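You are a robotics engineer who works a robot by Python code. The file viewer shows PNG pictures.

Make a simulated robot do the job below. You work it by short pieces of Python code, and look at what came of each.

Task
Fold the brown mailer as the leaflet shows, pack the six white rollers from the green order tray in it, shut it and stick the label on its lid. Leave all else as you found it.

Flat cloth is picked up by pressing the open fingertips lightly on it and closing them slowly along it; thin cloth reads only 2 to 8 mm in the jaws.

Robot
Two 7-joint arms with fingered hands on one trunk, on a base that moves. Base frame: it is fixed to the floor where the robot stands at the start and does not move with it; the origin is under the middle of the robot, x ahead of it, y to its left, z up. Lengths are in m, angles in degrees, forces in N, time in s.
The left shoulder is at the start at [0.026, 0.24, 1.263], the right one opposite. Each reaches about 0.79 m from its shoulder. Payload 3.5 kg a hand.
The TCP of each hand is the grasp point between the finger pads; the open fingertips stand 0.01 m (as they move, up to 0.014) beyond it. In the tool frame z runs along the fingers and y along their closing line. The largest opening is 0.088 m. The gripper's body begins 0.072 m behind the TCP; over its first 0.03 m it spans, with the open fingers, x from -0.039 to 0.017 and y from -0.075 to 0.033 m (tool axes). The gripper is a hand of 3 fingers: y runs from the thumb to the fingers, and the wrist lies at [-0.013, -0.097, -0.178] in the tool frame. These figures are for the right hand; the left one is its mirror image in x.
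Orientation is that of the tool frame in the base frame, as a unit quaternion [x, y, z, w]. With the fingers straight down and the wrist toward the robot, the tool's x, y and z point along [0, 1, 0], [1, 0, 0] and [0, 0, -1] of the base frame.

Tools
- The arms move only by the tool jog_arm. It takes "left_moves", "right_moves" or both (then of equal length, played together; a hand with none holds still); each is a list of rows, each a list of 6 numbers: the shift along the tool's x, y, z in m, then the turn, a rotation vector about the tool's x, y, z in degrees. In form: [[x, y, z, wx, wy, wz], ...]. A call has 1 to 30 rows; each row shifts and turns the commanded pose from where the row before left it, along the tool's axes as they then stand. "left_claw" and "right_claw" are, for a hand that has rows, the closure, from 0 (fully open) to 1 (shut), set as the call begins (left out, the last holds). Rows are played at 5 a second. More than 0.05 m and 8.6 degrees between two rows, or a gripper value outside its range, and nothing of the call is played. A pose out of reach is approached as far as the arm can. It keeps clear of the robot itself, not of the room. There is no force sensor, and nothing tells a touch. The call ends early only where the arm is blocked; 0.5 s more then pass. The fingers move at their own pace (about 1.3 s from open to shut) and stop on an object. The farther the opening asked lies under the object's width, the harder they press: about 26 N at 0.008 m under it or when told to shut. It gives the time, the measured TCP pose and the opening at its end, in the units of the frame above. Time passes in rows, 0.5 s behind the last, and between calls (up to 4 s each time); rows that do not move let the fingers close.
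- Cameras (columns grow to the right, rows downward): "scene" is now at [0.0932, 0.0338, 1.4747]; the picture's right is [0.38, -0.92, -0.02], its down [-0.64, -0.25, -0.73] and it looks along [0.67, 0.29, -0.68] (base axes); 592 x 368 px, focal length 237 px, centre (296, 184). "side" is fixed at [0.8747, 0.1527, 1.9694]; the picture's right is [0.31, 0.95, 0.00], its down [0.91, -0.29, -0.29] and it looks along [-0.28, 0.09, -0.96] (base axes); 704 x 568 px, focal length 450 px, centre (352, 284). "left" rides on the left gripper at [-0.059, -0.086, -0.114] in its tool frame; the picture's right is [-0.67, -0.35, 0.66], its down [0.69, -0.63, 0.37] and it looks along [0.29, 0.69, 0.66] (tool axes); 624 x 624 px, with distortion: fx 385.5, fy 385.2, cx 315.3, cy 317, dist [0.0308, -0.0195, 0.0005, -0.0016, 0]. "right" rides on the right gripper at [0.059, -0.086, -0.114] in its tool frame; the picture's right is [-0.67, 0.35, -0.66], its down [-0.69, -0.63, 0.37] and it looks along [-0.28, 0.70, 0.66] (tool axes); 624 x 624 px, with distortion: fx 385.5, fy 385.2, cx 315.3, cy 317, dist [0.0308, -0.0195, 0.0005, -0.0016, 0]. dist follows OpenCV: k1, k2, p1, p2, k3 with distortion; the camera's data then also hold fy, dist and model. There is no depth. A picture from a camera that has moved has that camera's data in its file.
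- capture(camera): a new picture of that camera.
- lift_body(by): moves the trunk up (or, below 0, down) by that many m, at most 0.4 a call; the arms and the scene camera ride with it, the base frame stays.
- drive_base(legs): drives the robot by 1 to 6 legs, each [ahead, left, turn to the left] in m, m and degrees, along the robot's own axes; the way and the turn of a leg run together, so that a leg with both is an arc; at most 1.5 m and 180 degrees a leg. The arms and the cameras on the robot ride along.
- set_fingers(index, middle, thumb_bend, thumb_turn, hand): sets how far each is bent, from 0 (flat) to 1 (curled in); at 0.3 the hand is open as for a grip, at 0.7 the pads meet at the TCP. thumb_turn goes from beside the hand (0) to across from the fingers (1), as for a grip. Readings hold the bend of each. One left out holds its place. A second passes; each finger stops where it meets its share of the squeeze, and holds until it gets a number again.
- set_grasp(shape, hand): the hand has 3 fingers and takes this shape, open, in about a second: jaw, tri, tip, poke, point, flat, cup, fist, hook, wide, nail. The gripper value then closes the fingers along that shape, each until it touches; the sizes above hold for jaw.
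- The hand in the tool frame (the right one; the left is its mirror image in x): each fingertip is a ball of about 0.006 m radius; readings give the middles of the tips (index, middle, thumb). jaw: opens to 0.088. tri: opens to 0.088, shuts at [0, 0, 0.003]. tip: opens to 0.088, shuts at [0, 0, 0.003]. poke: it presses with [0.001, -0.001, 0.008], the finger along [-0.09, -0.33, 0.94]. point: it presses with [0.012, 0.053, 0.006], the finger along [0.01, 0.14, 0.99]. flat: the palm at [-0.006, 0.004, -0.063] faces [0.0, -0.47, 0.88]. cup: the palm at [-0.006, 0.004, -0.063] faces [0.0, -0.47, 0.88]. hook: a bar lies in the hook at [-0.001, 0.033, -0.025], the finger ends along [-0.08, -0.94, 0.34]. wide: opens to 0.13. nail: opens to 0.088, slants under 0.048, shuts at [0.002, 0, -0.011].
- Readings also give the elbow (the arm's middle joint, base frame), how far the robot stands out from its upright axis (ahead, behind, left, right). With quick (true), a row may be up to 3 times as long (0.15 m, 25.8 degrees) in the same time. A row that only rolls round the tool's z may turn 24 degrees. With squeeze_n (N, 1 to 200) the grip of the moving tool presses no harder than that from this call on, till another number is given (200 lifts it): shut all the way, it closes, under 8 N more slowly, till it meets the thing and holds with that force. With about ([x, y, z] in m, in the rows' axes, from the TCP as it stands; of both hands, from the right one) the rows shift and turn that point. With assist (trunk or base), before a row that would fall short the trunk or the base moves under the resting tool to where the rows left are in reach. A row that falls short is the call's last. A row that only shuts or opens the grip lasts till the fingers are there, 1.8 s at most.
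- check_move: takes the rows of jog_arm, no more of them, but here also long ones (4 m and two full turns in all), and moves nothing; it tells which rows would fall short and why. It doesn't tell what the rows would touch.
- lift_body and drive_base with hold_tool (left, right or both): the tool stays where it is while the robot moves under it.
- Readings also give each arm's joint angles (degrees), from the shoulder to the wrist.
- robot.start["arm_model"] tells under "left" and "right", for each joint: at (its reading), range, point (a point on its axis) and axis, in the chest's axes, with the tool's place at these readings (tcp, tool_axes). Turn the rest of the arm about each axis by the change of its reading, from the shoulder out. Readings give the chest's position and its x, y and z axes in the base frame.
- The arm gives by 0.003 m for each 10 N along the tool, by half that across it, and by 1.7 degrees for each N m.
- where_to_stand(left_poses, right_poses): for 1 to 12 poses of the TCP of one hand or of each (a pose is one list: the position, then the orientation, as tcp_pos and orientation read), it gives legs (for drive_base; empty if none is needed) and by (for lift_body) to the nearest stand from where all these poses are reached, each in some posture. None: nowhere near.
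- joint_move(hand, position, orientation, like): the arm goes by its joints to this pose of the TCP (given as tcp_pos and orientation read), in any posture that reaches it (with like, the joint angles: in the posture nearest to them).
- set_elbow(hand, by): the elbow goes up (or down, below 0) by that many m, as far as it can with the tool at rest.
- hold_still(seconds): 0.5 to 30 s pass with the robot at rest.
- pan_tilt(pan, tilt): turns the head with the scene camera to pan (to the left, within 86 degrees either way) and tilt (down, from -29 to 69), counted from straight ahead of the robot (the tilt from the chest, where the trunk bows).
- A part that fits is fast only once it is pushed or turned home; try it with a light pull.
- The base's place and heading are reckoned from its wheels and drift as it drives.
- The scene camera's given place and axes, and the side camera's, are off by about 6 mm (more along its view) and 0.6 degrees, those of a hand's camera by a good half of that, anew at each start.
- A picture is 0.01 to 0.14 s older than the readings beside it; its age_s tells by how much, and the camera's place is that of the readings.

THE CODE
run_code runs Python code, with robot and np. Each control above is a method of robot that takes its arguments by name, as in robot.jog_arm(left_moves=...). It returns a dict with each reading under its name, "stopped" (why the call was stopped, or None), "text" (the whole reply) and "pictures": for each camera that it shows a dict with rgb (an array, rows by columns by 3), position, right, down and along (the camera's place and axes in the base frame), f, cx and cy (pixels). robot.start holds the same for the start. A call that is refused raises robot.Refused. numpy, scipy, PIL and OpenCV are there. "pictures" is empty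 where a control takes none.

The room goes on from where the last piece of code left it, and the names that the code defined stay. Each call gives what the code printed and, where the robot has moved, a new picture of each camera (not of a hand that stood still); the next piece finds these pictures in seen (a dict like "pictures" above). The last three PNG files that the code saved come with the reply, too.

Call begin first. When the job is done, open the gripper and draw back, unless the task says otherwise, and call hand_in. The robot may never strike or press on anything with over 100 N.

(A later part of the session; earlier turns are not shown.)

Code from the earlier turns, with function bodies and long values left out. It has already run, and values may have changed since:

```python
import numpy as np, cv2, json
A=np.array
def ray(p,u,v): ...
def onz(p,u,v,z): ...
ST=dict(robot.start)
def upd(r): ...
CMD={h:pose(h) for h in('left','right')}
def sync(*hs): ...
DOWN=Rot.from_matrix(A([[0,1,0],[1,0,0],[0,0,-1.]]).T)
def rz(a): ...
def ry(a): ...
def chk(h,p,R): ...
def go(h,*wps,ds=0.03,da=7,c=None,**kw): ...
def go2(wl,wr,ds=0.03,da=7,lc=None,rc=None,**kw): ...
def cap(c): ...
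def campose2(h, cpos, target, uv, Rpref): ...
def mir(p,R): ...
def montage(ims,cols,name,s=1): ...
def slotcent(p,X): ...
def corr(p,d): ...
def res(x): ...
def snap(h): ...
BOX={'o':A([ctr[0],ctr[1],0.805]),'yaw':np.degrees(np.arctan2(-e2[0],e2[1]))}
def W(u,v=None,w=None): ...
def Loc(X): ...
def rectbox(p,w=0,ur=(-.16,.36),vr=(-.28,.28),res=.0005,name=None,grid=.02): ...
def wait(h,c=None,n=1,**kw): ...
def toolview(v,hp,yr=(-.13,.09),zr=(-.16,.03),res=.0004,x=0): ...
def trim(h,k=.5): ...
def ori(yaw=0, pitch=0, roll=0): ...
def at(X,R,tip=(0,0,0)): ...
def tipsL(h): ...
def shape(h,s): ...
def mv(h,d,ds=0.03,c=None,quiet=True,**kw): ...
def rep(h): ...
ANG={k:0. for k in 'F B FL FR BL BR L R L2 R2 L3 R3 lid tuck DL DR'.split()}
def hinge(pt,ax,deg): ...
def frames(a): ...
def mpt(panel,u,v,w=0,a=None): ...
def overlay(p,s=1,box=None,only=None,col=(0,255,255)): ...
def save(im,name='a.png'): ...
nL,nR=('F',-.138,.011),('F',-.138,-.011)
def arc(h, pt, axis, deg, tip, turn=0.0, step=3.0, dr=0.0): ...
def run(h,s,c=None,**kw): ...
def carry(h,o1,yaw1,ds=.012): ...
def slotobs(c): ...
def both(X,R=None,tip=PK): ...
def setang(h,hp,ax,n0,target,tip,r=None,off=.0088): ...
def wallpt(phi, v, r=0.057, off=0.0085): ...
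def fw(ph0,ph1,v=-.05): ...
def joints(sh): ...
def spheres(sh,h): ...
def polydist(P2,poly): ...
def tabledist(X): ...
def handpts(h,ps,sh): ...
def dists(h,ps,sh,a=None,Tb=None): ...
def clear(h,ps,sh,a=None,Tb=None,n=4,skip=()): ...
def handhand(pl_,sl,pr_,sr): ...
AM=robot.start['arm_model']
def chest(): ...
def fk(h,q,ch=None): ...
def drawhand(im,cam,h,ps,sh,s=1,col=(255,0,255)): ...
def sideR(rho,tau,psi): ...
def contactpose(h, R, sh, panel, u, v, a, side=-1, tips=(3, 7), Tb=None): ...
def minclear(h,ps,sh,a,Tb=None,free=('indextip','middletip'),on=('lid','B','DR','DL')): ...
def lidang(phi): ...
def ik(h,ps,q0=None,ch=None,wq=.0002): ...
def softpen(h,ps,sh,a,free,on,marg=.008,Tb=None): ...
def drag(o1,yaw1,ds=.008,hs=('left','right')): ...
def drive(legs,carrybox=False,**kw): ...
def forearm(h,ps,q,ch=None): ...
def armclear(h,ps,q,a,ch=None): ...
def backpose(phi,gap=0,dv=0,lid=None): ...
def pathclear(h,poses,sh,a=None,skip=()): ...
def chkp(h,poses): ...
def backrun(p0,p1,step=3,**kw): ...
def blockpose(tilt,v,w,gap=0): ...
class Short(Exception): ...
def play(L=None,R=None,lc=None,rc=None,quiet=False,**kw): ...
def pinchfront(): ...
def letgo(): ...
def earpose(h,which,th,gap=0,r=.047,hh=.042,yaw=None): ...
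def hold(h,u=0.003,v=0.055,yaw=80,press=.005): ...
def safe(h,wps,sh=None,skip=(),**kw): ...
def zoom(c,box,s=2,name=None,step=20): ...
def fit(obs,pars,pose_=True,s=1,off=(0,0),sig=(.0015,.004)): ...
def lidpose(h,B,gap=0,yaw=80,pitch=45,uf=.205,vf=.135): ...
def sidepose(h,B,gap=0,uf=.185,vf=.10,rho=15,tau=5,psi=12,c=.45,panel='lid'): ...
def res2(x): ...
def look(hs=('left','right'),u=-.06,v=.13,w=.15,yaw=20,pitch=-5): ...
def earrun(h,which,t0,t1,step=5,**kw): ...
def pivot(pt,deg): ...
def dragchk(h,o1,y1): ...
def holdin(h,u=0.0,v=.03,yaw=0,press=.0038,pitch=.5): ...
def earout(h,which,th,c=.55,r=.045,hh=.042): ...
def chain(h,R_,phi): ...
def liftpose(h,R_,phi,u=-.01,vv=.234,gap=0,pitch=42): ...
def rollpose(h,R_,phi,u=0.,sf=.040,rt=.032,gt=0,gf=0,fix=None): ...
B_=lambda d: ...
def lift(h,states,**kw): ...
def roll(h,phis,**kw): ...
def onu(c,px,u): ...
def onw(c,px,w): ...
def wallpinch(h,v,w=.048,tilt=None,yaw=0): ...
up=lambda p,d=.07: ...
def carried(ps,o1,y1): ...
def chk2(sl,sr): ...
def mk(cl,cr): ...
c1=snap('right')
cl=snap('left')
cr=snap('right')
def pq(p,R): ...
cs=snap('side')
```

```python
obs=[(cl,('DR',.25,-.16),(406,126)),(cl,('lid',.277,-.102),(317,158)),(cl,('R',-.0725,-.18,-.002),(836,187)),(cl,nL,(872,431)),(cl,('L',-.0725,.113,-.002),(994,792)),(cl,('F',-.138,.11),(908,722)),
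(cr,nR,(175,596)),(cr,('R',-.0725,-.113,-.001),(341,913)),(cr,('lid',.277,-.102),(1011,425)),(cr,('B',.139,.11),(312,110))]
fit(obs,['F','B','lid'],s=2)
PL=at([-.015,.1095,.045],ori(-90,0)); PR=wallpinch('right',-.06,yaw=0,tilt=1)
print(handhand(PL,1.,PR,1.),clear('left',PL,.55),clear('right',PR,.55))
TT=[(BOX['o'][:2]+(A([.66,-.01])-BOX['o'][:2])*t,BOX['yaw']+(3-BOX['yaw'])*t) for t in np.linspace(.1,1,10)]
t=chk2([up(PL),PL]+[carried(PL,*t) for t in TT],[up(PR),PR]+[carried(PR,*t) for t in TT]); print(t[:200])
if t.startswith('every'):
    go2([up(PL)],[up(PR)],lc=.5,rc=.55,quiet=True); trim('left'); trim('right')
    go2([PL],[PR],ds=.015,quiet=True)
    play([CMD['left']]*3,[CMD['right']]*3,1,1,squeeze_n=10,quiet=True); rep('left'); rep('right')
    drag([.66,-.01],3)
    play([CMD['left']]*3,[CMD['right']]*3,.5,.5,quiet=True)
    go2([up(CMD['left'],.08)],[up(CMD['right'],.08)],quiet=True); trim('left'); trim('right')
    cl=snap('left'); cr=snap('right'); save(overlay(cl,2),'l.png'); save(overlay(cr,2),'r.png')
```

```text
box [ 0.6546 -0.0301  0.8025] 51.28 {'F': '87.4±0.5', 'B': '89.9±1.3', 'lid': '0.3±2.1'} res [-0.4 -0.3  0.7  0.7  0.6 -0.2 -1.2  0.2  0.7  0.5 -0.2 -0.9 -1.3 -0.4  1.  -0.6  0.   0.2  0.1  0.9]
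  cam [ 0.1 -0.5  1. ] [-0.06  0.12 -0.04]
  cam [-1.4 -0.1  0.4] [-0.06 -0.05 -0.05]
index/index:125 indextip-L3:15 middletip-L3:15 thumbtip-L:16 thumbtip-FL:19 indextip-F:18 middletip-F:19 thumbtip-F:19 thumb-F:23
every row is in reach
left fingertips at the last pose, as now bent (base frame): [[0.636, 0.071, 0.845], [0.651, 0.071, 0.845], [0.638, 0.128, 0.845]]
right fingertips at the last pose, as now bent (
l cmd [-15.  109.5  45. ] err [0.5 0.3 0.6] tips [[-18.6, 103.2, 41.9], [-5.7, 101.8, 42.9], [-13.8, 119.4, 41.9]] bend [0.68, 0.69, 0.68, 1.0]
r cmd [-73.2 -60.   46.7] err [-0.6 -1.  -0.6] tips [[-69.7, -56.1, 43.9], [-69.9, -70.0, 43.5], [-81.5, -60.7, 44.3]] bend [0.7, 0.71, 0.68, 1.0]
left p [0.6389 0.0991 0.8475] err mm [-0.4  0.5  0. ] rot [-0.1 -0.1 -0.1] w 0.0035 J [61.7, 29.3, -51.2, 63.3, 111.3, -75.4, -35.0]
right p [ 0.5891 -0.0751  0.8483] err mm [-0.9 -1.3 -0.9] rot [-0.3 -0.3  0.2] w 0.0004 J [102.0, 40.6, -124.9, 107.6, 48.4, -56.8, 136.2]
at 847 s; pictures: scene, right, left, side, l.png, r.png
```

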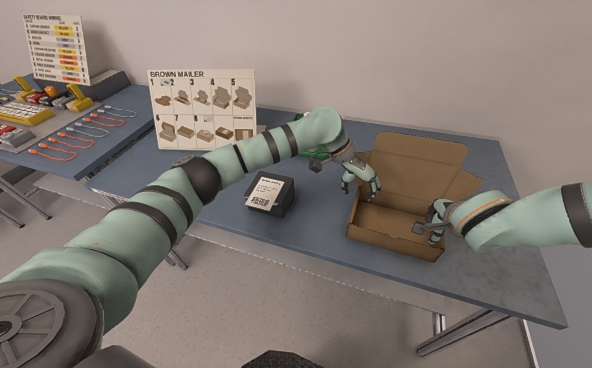

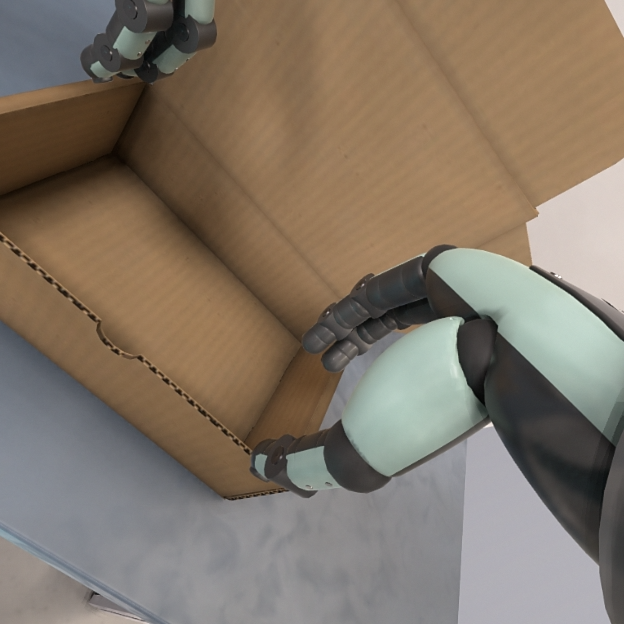

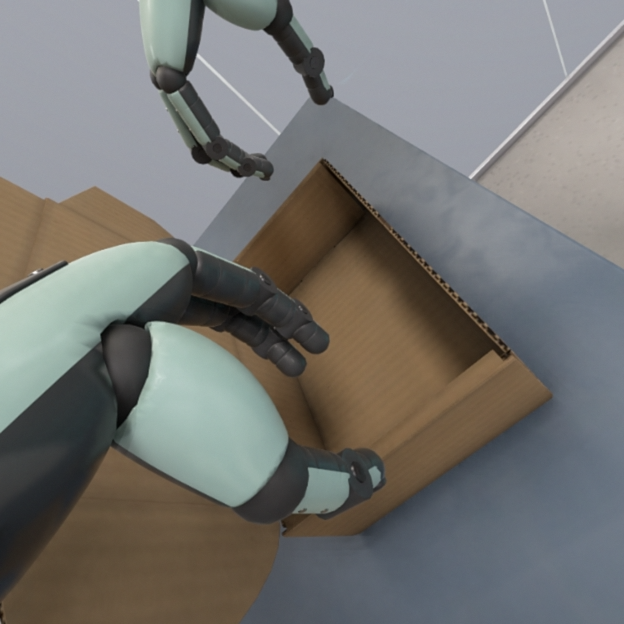

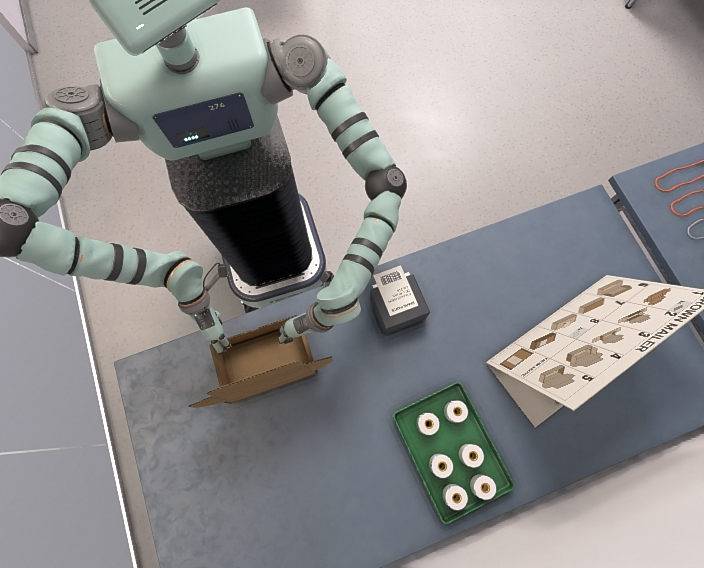

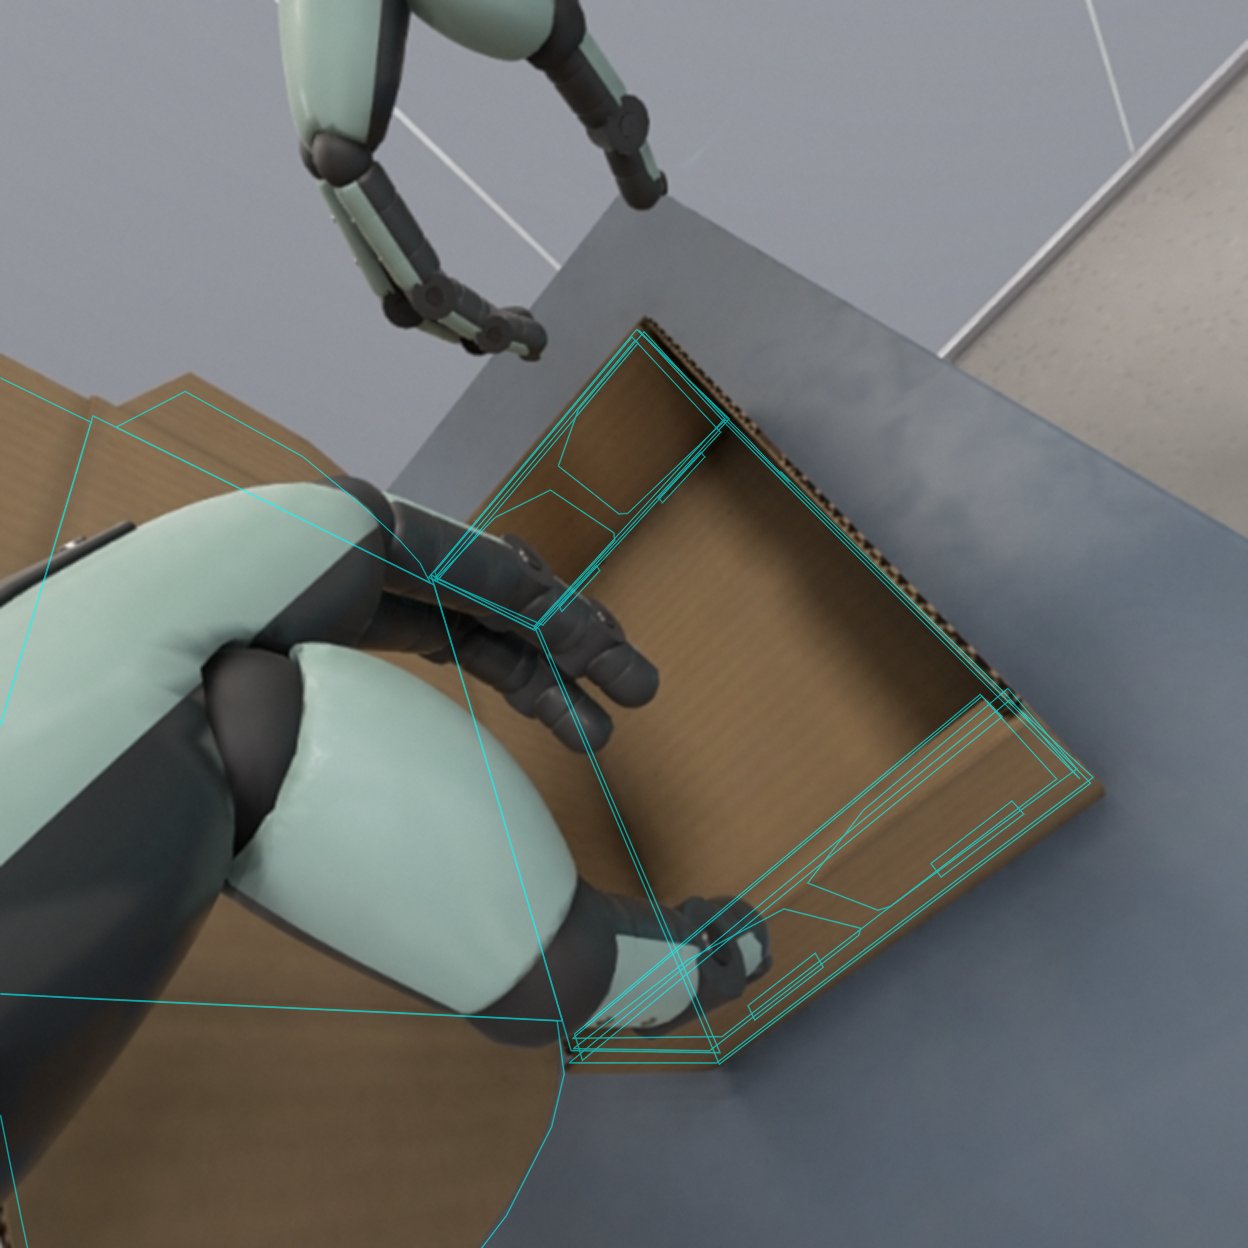

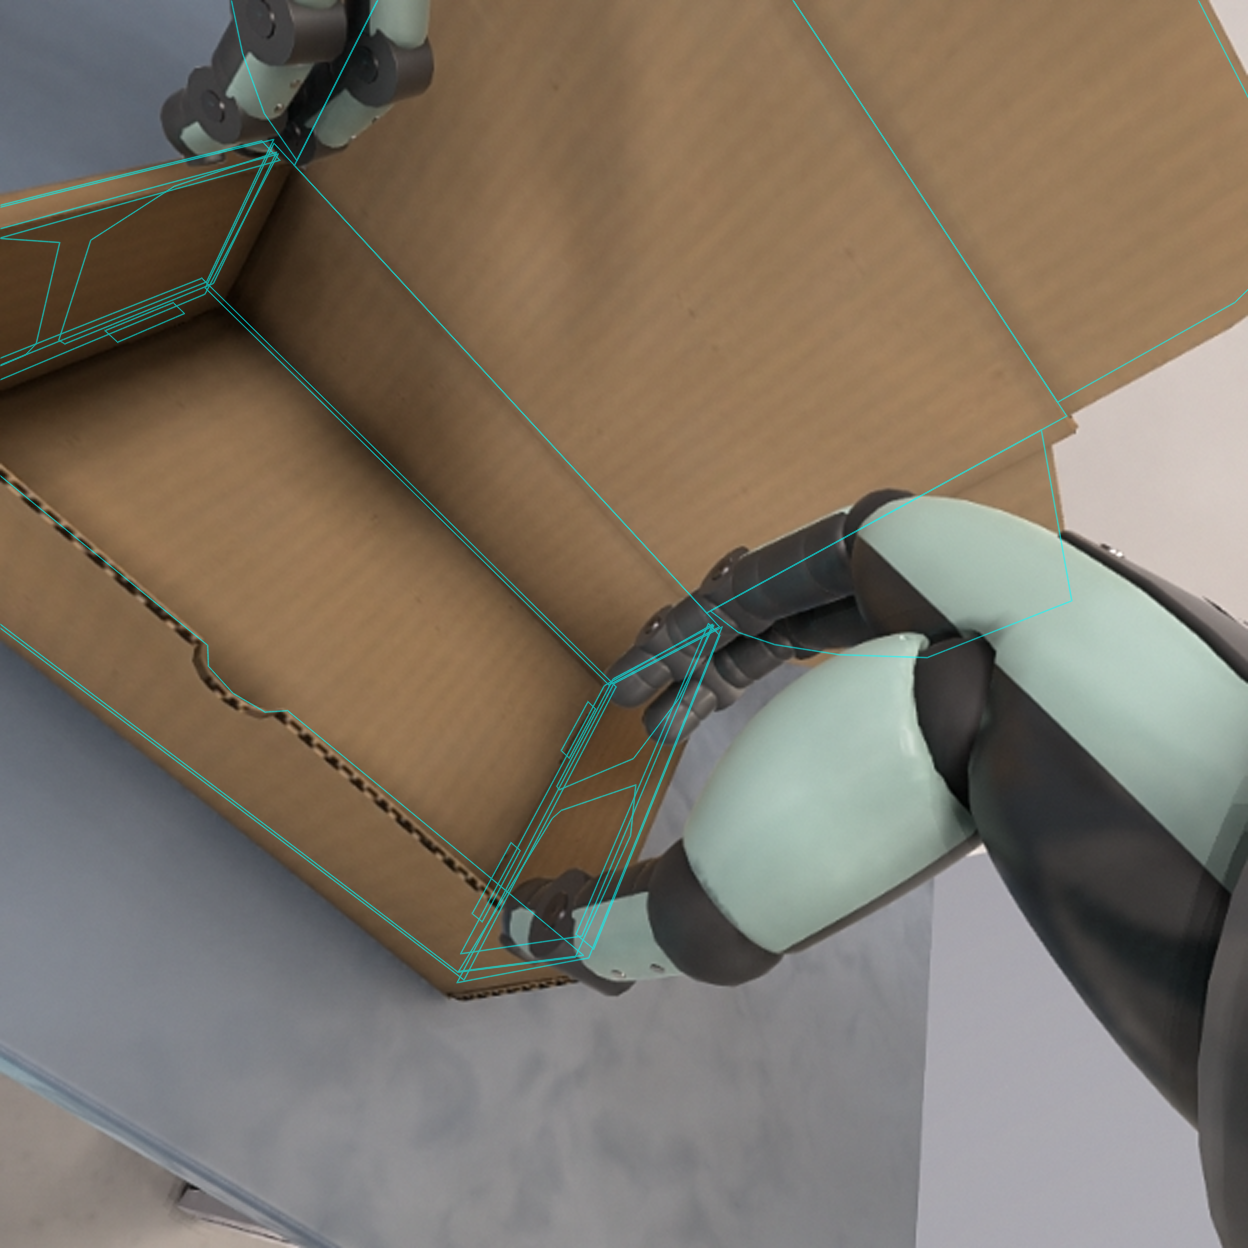

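```python
safe('left',[(A([.62,.25,1.04]),rz(-35)*DOWN)],.5,quiet=True); trim('left')
tg=campose2('right',A([.42,-.46,.90]),A([.42,.3,.65]),(220,260),rz(90)*ry(-20)*DOWN)
print(tg[0])
safe('right',[(A([.52,-.2,.98]),rz(40)*DOWN),tg],.5,quiet=True); trim('right')
c1=snap('right'); print(ST['chest position'],ST['chest axes'])
r=upd(robot.lift_body(by=-.12,hold_tool='both')); sync(); print(r['stopped'],ST['chest position'],ST['chest axes'],ST['trunk travel left (down, up)'],ST['stands out'])
c2=snap('right'); save(zoom(c1,(0,0,624,624),2),'c1.png'); save(zoom(c2,(0,0,624,624),2),'c2.png')
```

```text
clear middle-DL:57 at 2/8
[ 0.4758 -0.3269  0.8425]
clear indextip-F:61 at 0/15
[0.0922, 0.0407, 1.1826] [[0.9944, -0.0003, -0.1053], [0.0003, 1.0, 0.0006], [0.1053, -0.0006, 0.9944]]
None [0.1168, 0.0391, 1.1093] [[0.9822, -0.0003, -0.1878], [0.0004, 1.0, 0.0005], [0.1878, -0.0006, 0.9822]] [-0.189, 0.266] [0.587, 0.263, 0.545, 0.592]
at 856 s; pictures: scene, right, left, side, c1.png, c2.png
```

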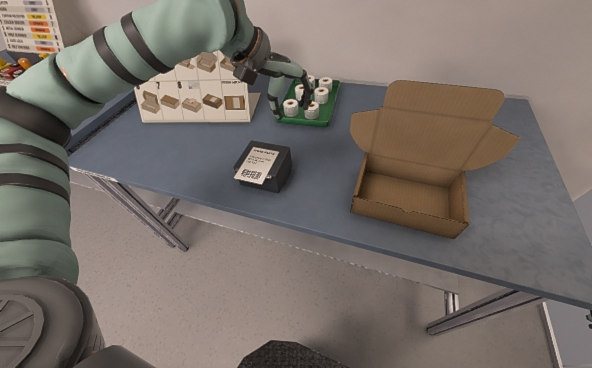

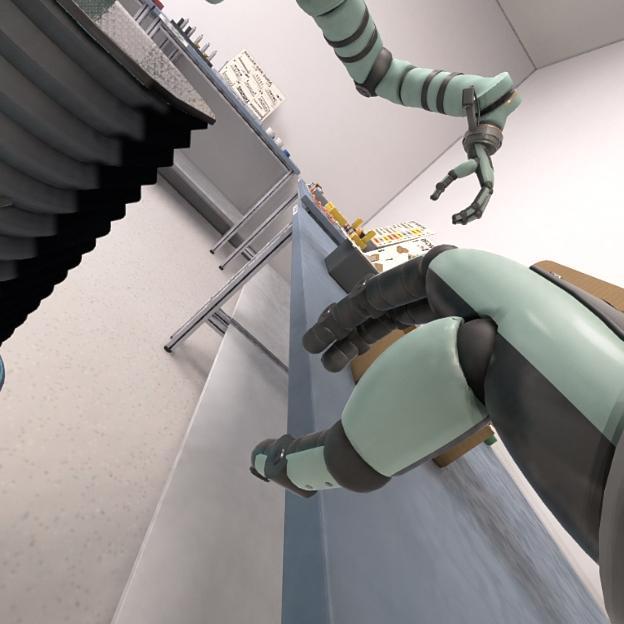

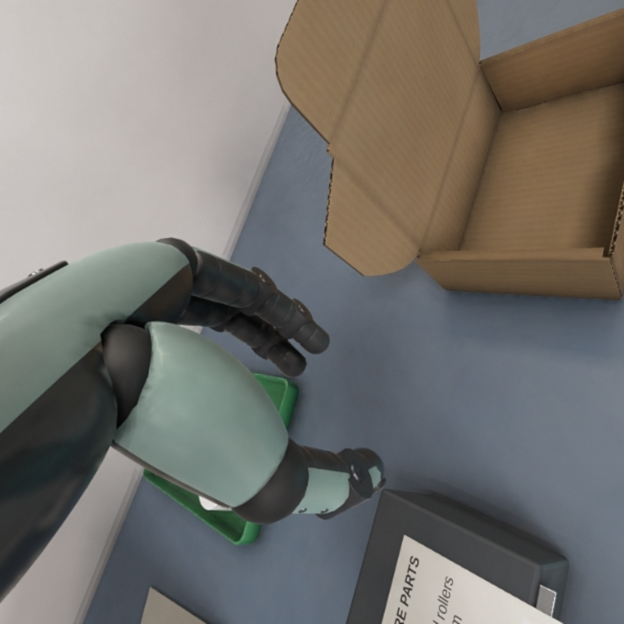

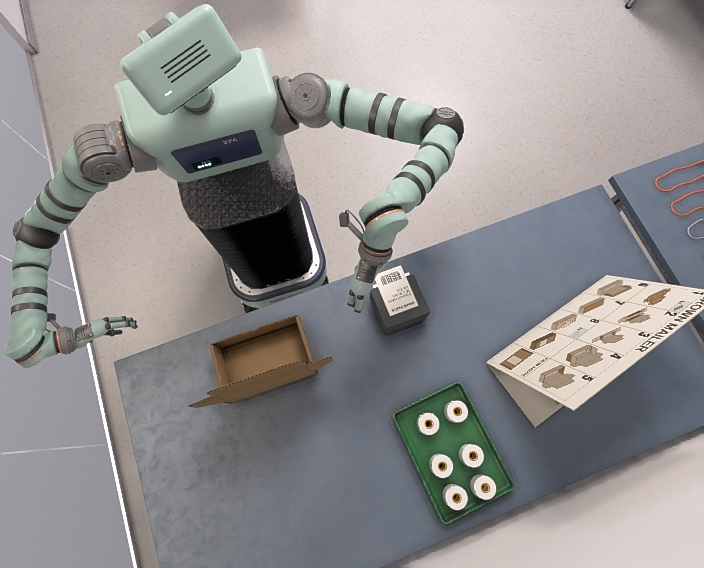

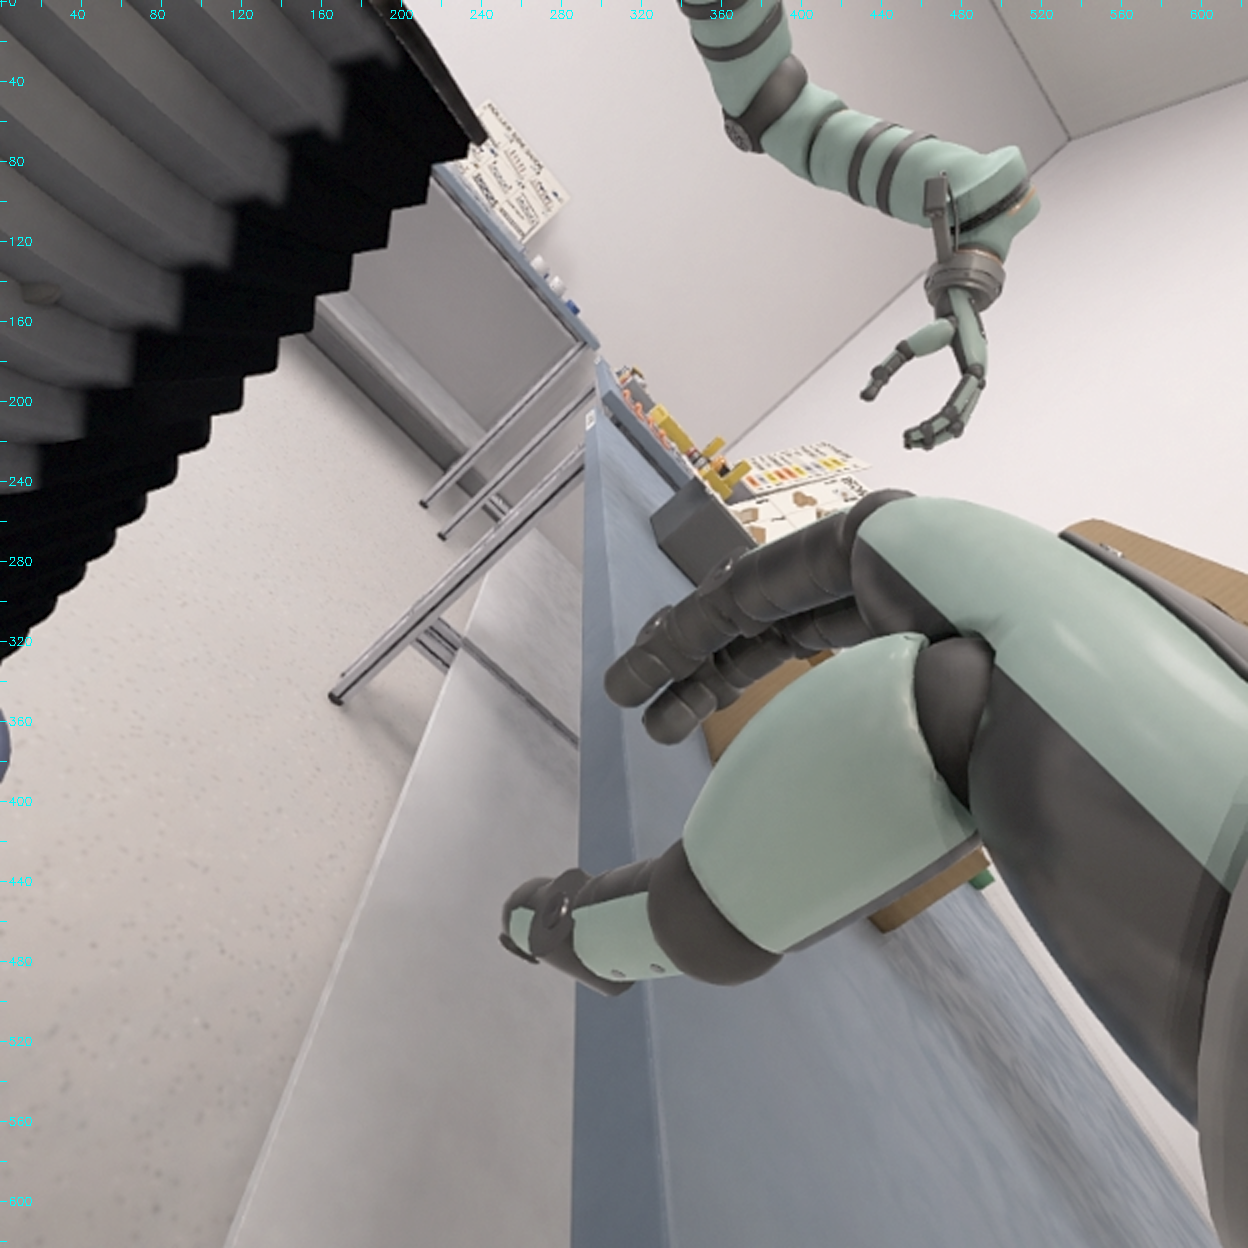

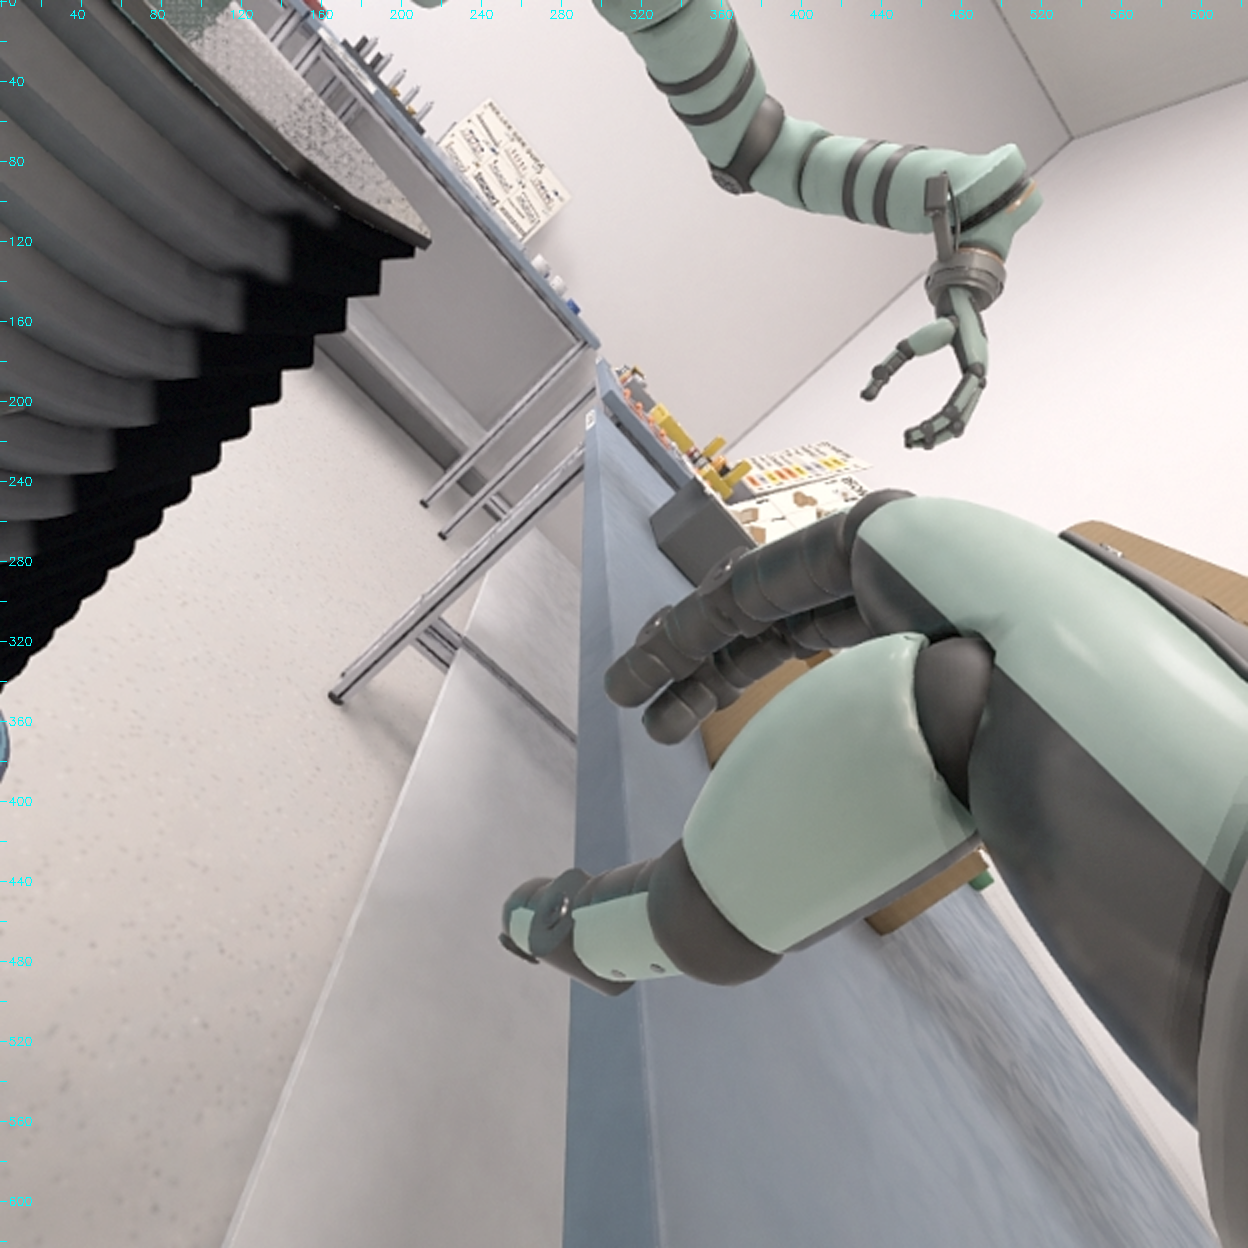

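```python
sc=snap('scene'); save(zoom(sc,(150,180,500,368),3),'sc.png')
def ony(c,px,y):
    o,d=ray(c,*px); return o+d*(y-o[1])/d[1]
for y in(.10,.14,.18): print('plate',ony(c2,(214,121),y).round(3),'fold',ony(c2,(155,183),y).round(3),ony(c2,(80,262),y).round(3))
print('foot',onz(c2,167,351,0).round(3))
for z in(.1,.15,.2,.25,.3): print(z,onz(c2,231,321,z).round(3),onz(c2,112,623,z).round(3))
```

```text
plate [0.288 0.1   0.852] fold [0.286 0.1   0.737] [0.282 0.1   0.573]
plate [0.279 0.14  0.848] fold [0.276 0.14  0.725] [0.273 0.14  0.549]
plate [0.27  0.18  0.845] fold [0.267 0.18  0.713] [0.263 0.18  0.526]
foot [0.524 0.991 0.   ]
0.1 [0.67  1.435 0.1  ] [0.744 0.023 0.1  ]
0.15 [0.655 1.317 0.15 ] [ 0.723 -0.007  0.15 ]
0.2 [0.639 1.199 0.2  ] [ 0.703 -0.037  0.2  ]
0.25 [0.623 1.08  0.25 ] [ 0.683 -0.067  0.25 ]
0.3 [0.607 0.962 0.3  ] [ 0.662 -0.097  0.3  ]
at 856 s; pictures: sc.png
```

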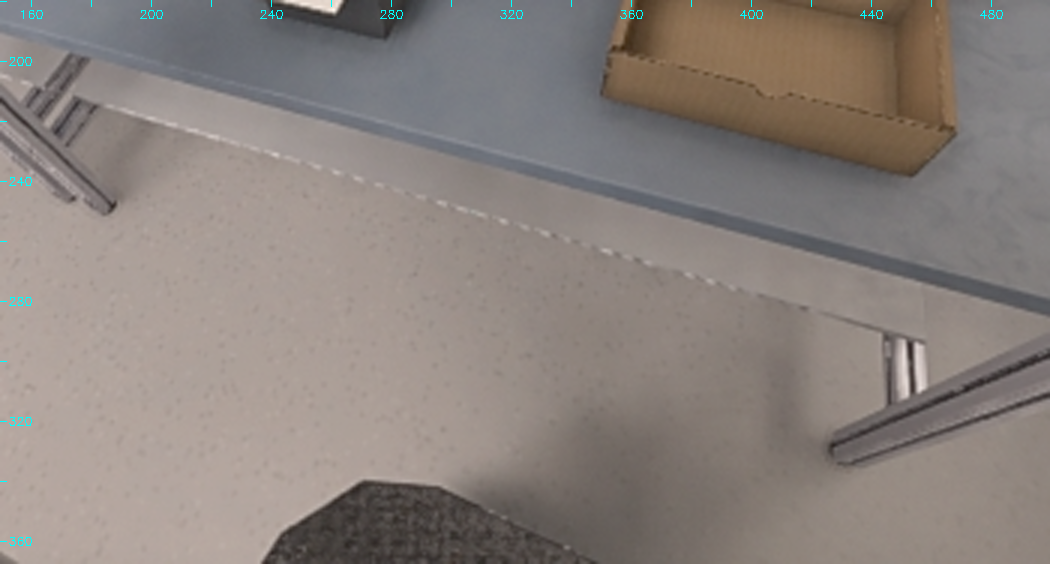

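```python
print(robot.start['chest position'],robot.start['chest axes'])
r=upd(robot.lift_body(by=-.12,hold_tool='both')); sync(); print(r['stopped'],ST['chest position'],ST['chest axes'],ST['trunk travel left (down, up)'],ST['left_joint angles'],ST['right_joint angles'])
c2=snap('right'); save(zoom(c2,(0,0,400,400),2),'c2.png')
```

```text
[-0.0165, 0.0008, 1.2626] [[0.9992, 0.0, -0.0391], [0.0, 1.0, 0.0001], [0.0391, -0.0001, 0.9992]]
None [0.1221, 0.0403, 1.0972] [[0.979, -0.0002, -0.2041], [0.0003, 1.0, 0.0006], [0.2041, -0.0006, 0.979]] [-0.178, 0.276] [81.4, 77.7, -45.1, 110.0, 113.8, -83.9, 43.3] [12.6, 55.2, 12.4, 87.7, 164.3, -123.8, -40.7]
at 857 s; pictures: scene, side, c2.png
```

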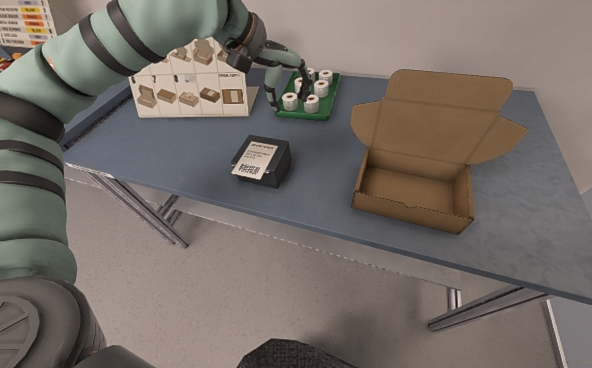

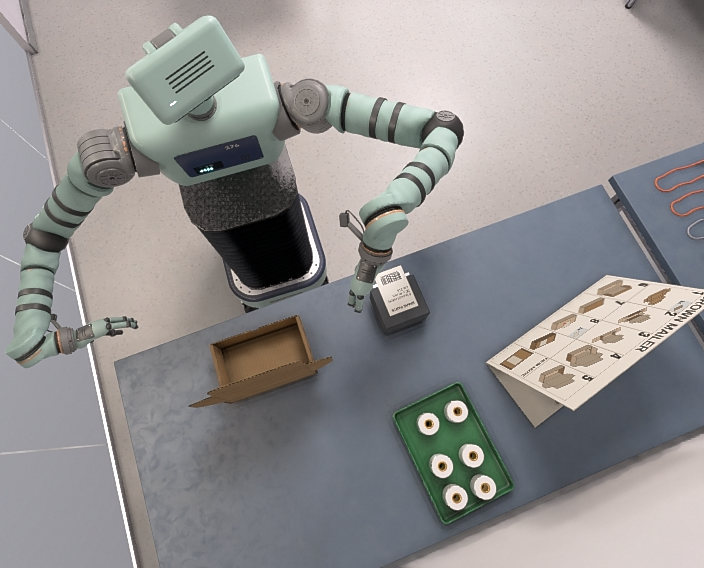

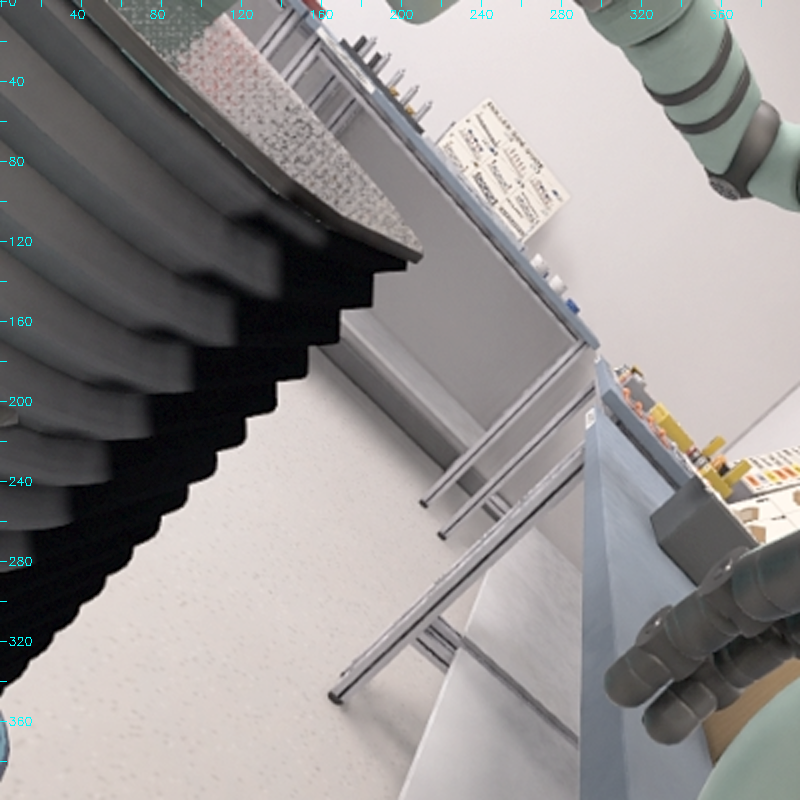

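```python
safe('right',[(A([.47,-.36,.97]),rz(45)*ry(-15)*DOWN)],quiet=True)
safe('right',[(A([.52,-.36,1.10]),rz(10)*ry(-35)*DOWN)],quiet=True); print(ST['right_joint angles'])
q=A(ST['left_joint angles']); p,R,pts,axs=fk('left',q); print(pts.round(3),p)
print(np.linalg.norm(pts[3]-pts[1]),np.linalg.norm(pts[5]-pts[3]),AM['left']['range'])
def chest_at(bx,by,z):
    off=np.interp(z,[.92,1.0,1.097,1.1826],[.135,.085,.035,.005]); pt=np.interp(z,[.92,1.0,1.097,1.1826],[31,21,11.8,6])
    return A([bx+off,by,z]),ry(pt).as_matrix()
for z in(1.097,1.0):
  for pt in(0,10,20,30):
    o=[]
    for x in(1.0,1.03,1.06,1.09,1.12):
        qq,e,el=ik('left',(A([x,.40,.83]),ry(-pt)*DOWN),q0=[80,40,-60,50,90,-90,90],ch=chest_at(.27,.15,z)); o.append('%.2f:%.0f(J4 %.0f)'%(x,e*1000,qq[3]))
    print(z,pt,o)
cs=snap('side')
for px in((428.5,423.5),(457,411),(441.5,465.7),(472.7,455.3),(456.3,497.3),(484.7,487.3)): print(onz(cs,*px,.843).round(3))
```

```text
[-4.1, 68.1, 54.2, 132.1, 96.7, -73.6, 38.2]
[[0.16  0.213 1.091]
 [0.182 0.276 1.103]
 [0.229 0.353 1.11 ]
 [0.361 0.518 1.137]
 [0.435 0.465 1.167]
 [0.547 0.315 1.219]
 [0.574 0.296 1.175]] [0.6187 0.2491 1.0415]
0.3025885518667892 0.2873460704379707 [[-66.0, 170.0], [-23.0, 147.0], [-147.0, 147.0], [2.0, 144.0], [-164.0, 164.0], [-164.0, 164.0], [-172.0, 172.0]]
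1.097 0 ['1.00:0(J4 55)', '1.03:0(J4 36)', '1.06:14(J4 11)', '1.09:40(J4 11)', '1.12:66(J4 11)']
1.097 10 ['1.00:0(J4 67)', '1.03:0(J4 53)', '1.06:0(J4 32)', '1.09:18(J4 11)', '1.12:45(J4 11)']
1.097 20 ['1.00:0(J4 74)', '1.03:0(J4 62)', '1.06:0(J4 47)', '1.09:0(J4 14)', '1.12:28(J4 11)']
1.097 30 ['1.00:0(J4 78)', '1.03:0(J4 67)', '1.06:0(J4 54)', '1.09:0(J4 35)', '1.12:16(J4 11)']
1.0 0 ['1.00:0(J4 79)', '1.03:0(J4 69)', '1.06:0(J4 55)', '1.09:0(J4 36)', '1.12:14(J4 11)']
1.0 10 ['1.00:0(J4 89)', '1.03:0(J4 79)', '1.06:0(J4 68)', '1.09:0(J4 55)', '1.12:0(J4 35)']
1.0 20 ['1.00:0(J4 96)', '1.03:0(J4 87)', '1.06:0(J4 77)', '1.09:0(J4 66)', '1.12:0(J4 52)']
1.0 30 ['1.00:0(J4 101)', '1.03:0(J4 92)', '1.06:0(J4 83)', '1.09:0(J4 73)', '1.12:0(J4 61)']
[0.933 0.326 0.843]
[0.927 0.402 0.843]
[1.03  0.322 0.843]
[1.031 0.399 0.843]
[1.103 0.329 0.843]
[1.104 0.399 0.843]
at 861 s; pictures: scene, right, side
```

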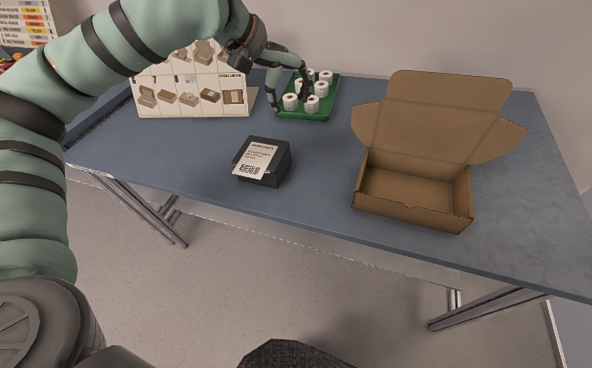

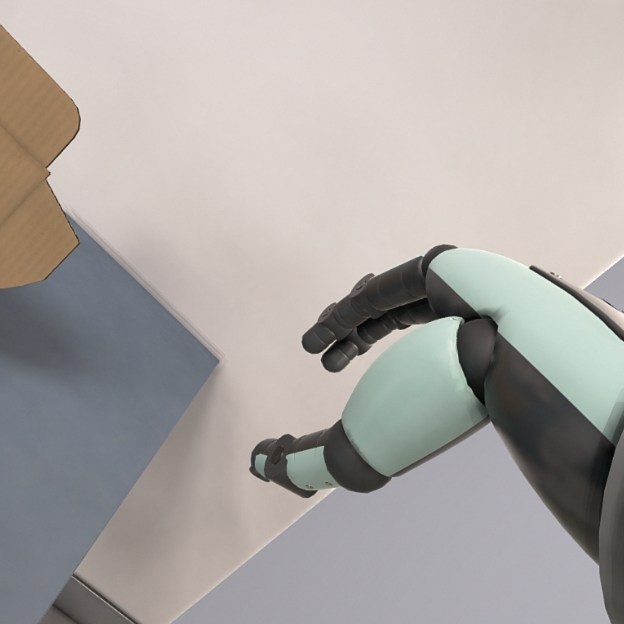

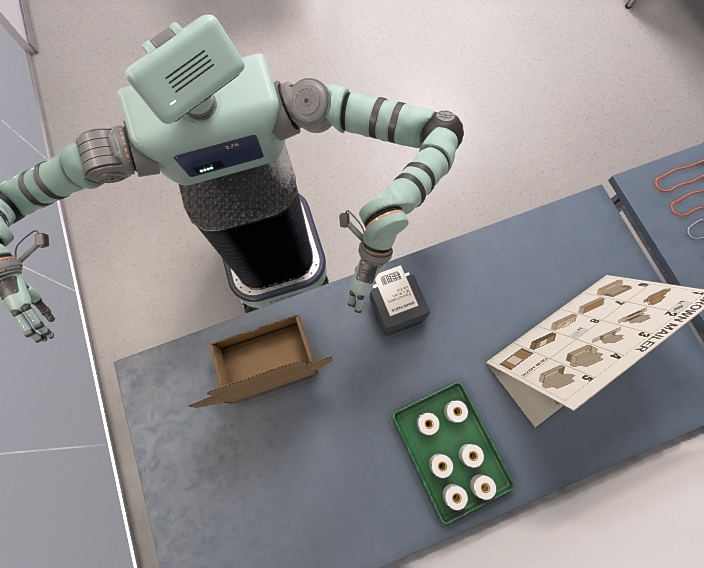

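```python
PL=wallpinch('left',.06,tilt=1); PR=at([-.015,-.1095,.045],ori(90,0))
safe('left',[at([-.10,.12,.17],ori(-10,0)),up(PL)],.55,c=.55,quiet=True); trim('left')
safe('right',[at([-.06,-.2,.17],ori(60,10)),up(PR)],.5,c=.5,quiet=True); trim('right')
print(ST['right_joint angles'],ST['right_elbow'],ST['left_joint angles'],ST['left_elbow'])
cl=snap('left'); cr=snap('right'); save(overlay(cl,2),'l.png'); save(overlay(cr,2),'r.png')
```

```text
clear thumbtip-F:47 at 8/9
clear indextip-R2:44 at 13/14
[68.5, 48.7, -34.3, 80.9, 131.3, -104.5, -20.7] [0.4223, -0.3582, 1.0157] [99.0, 38.6, -77.9, 113.3, 89.2, -110.4, 135.7] [0.4762, 0.3408, 1.1267]
at 867 s; pictures: scene, right, left, side, l.png, r.png
```

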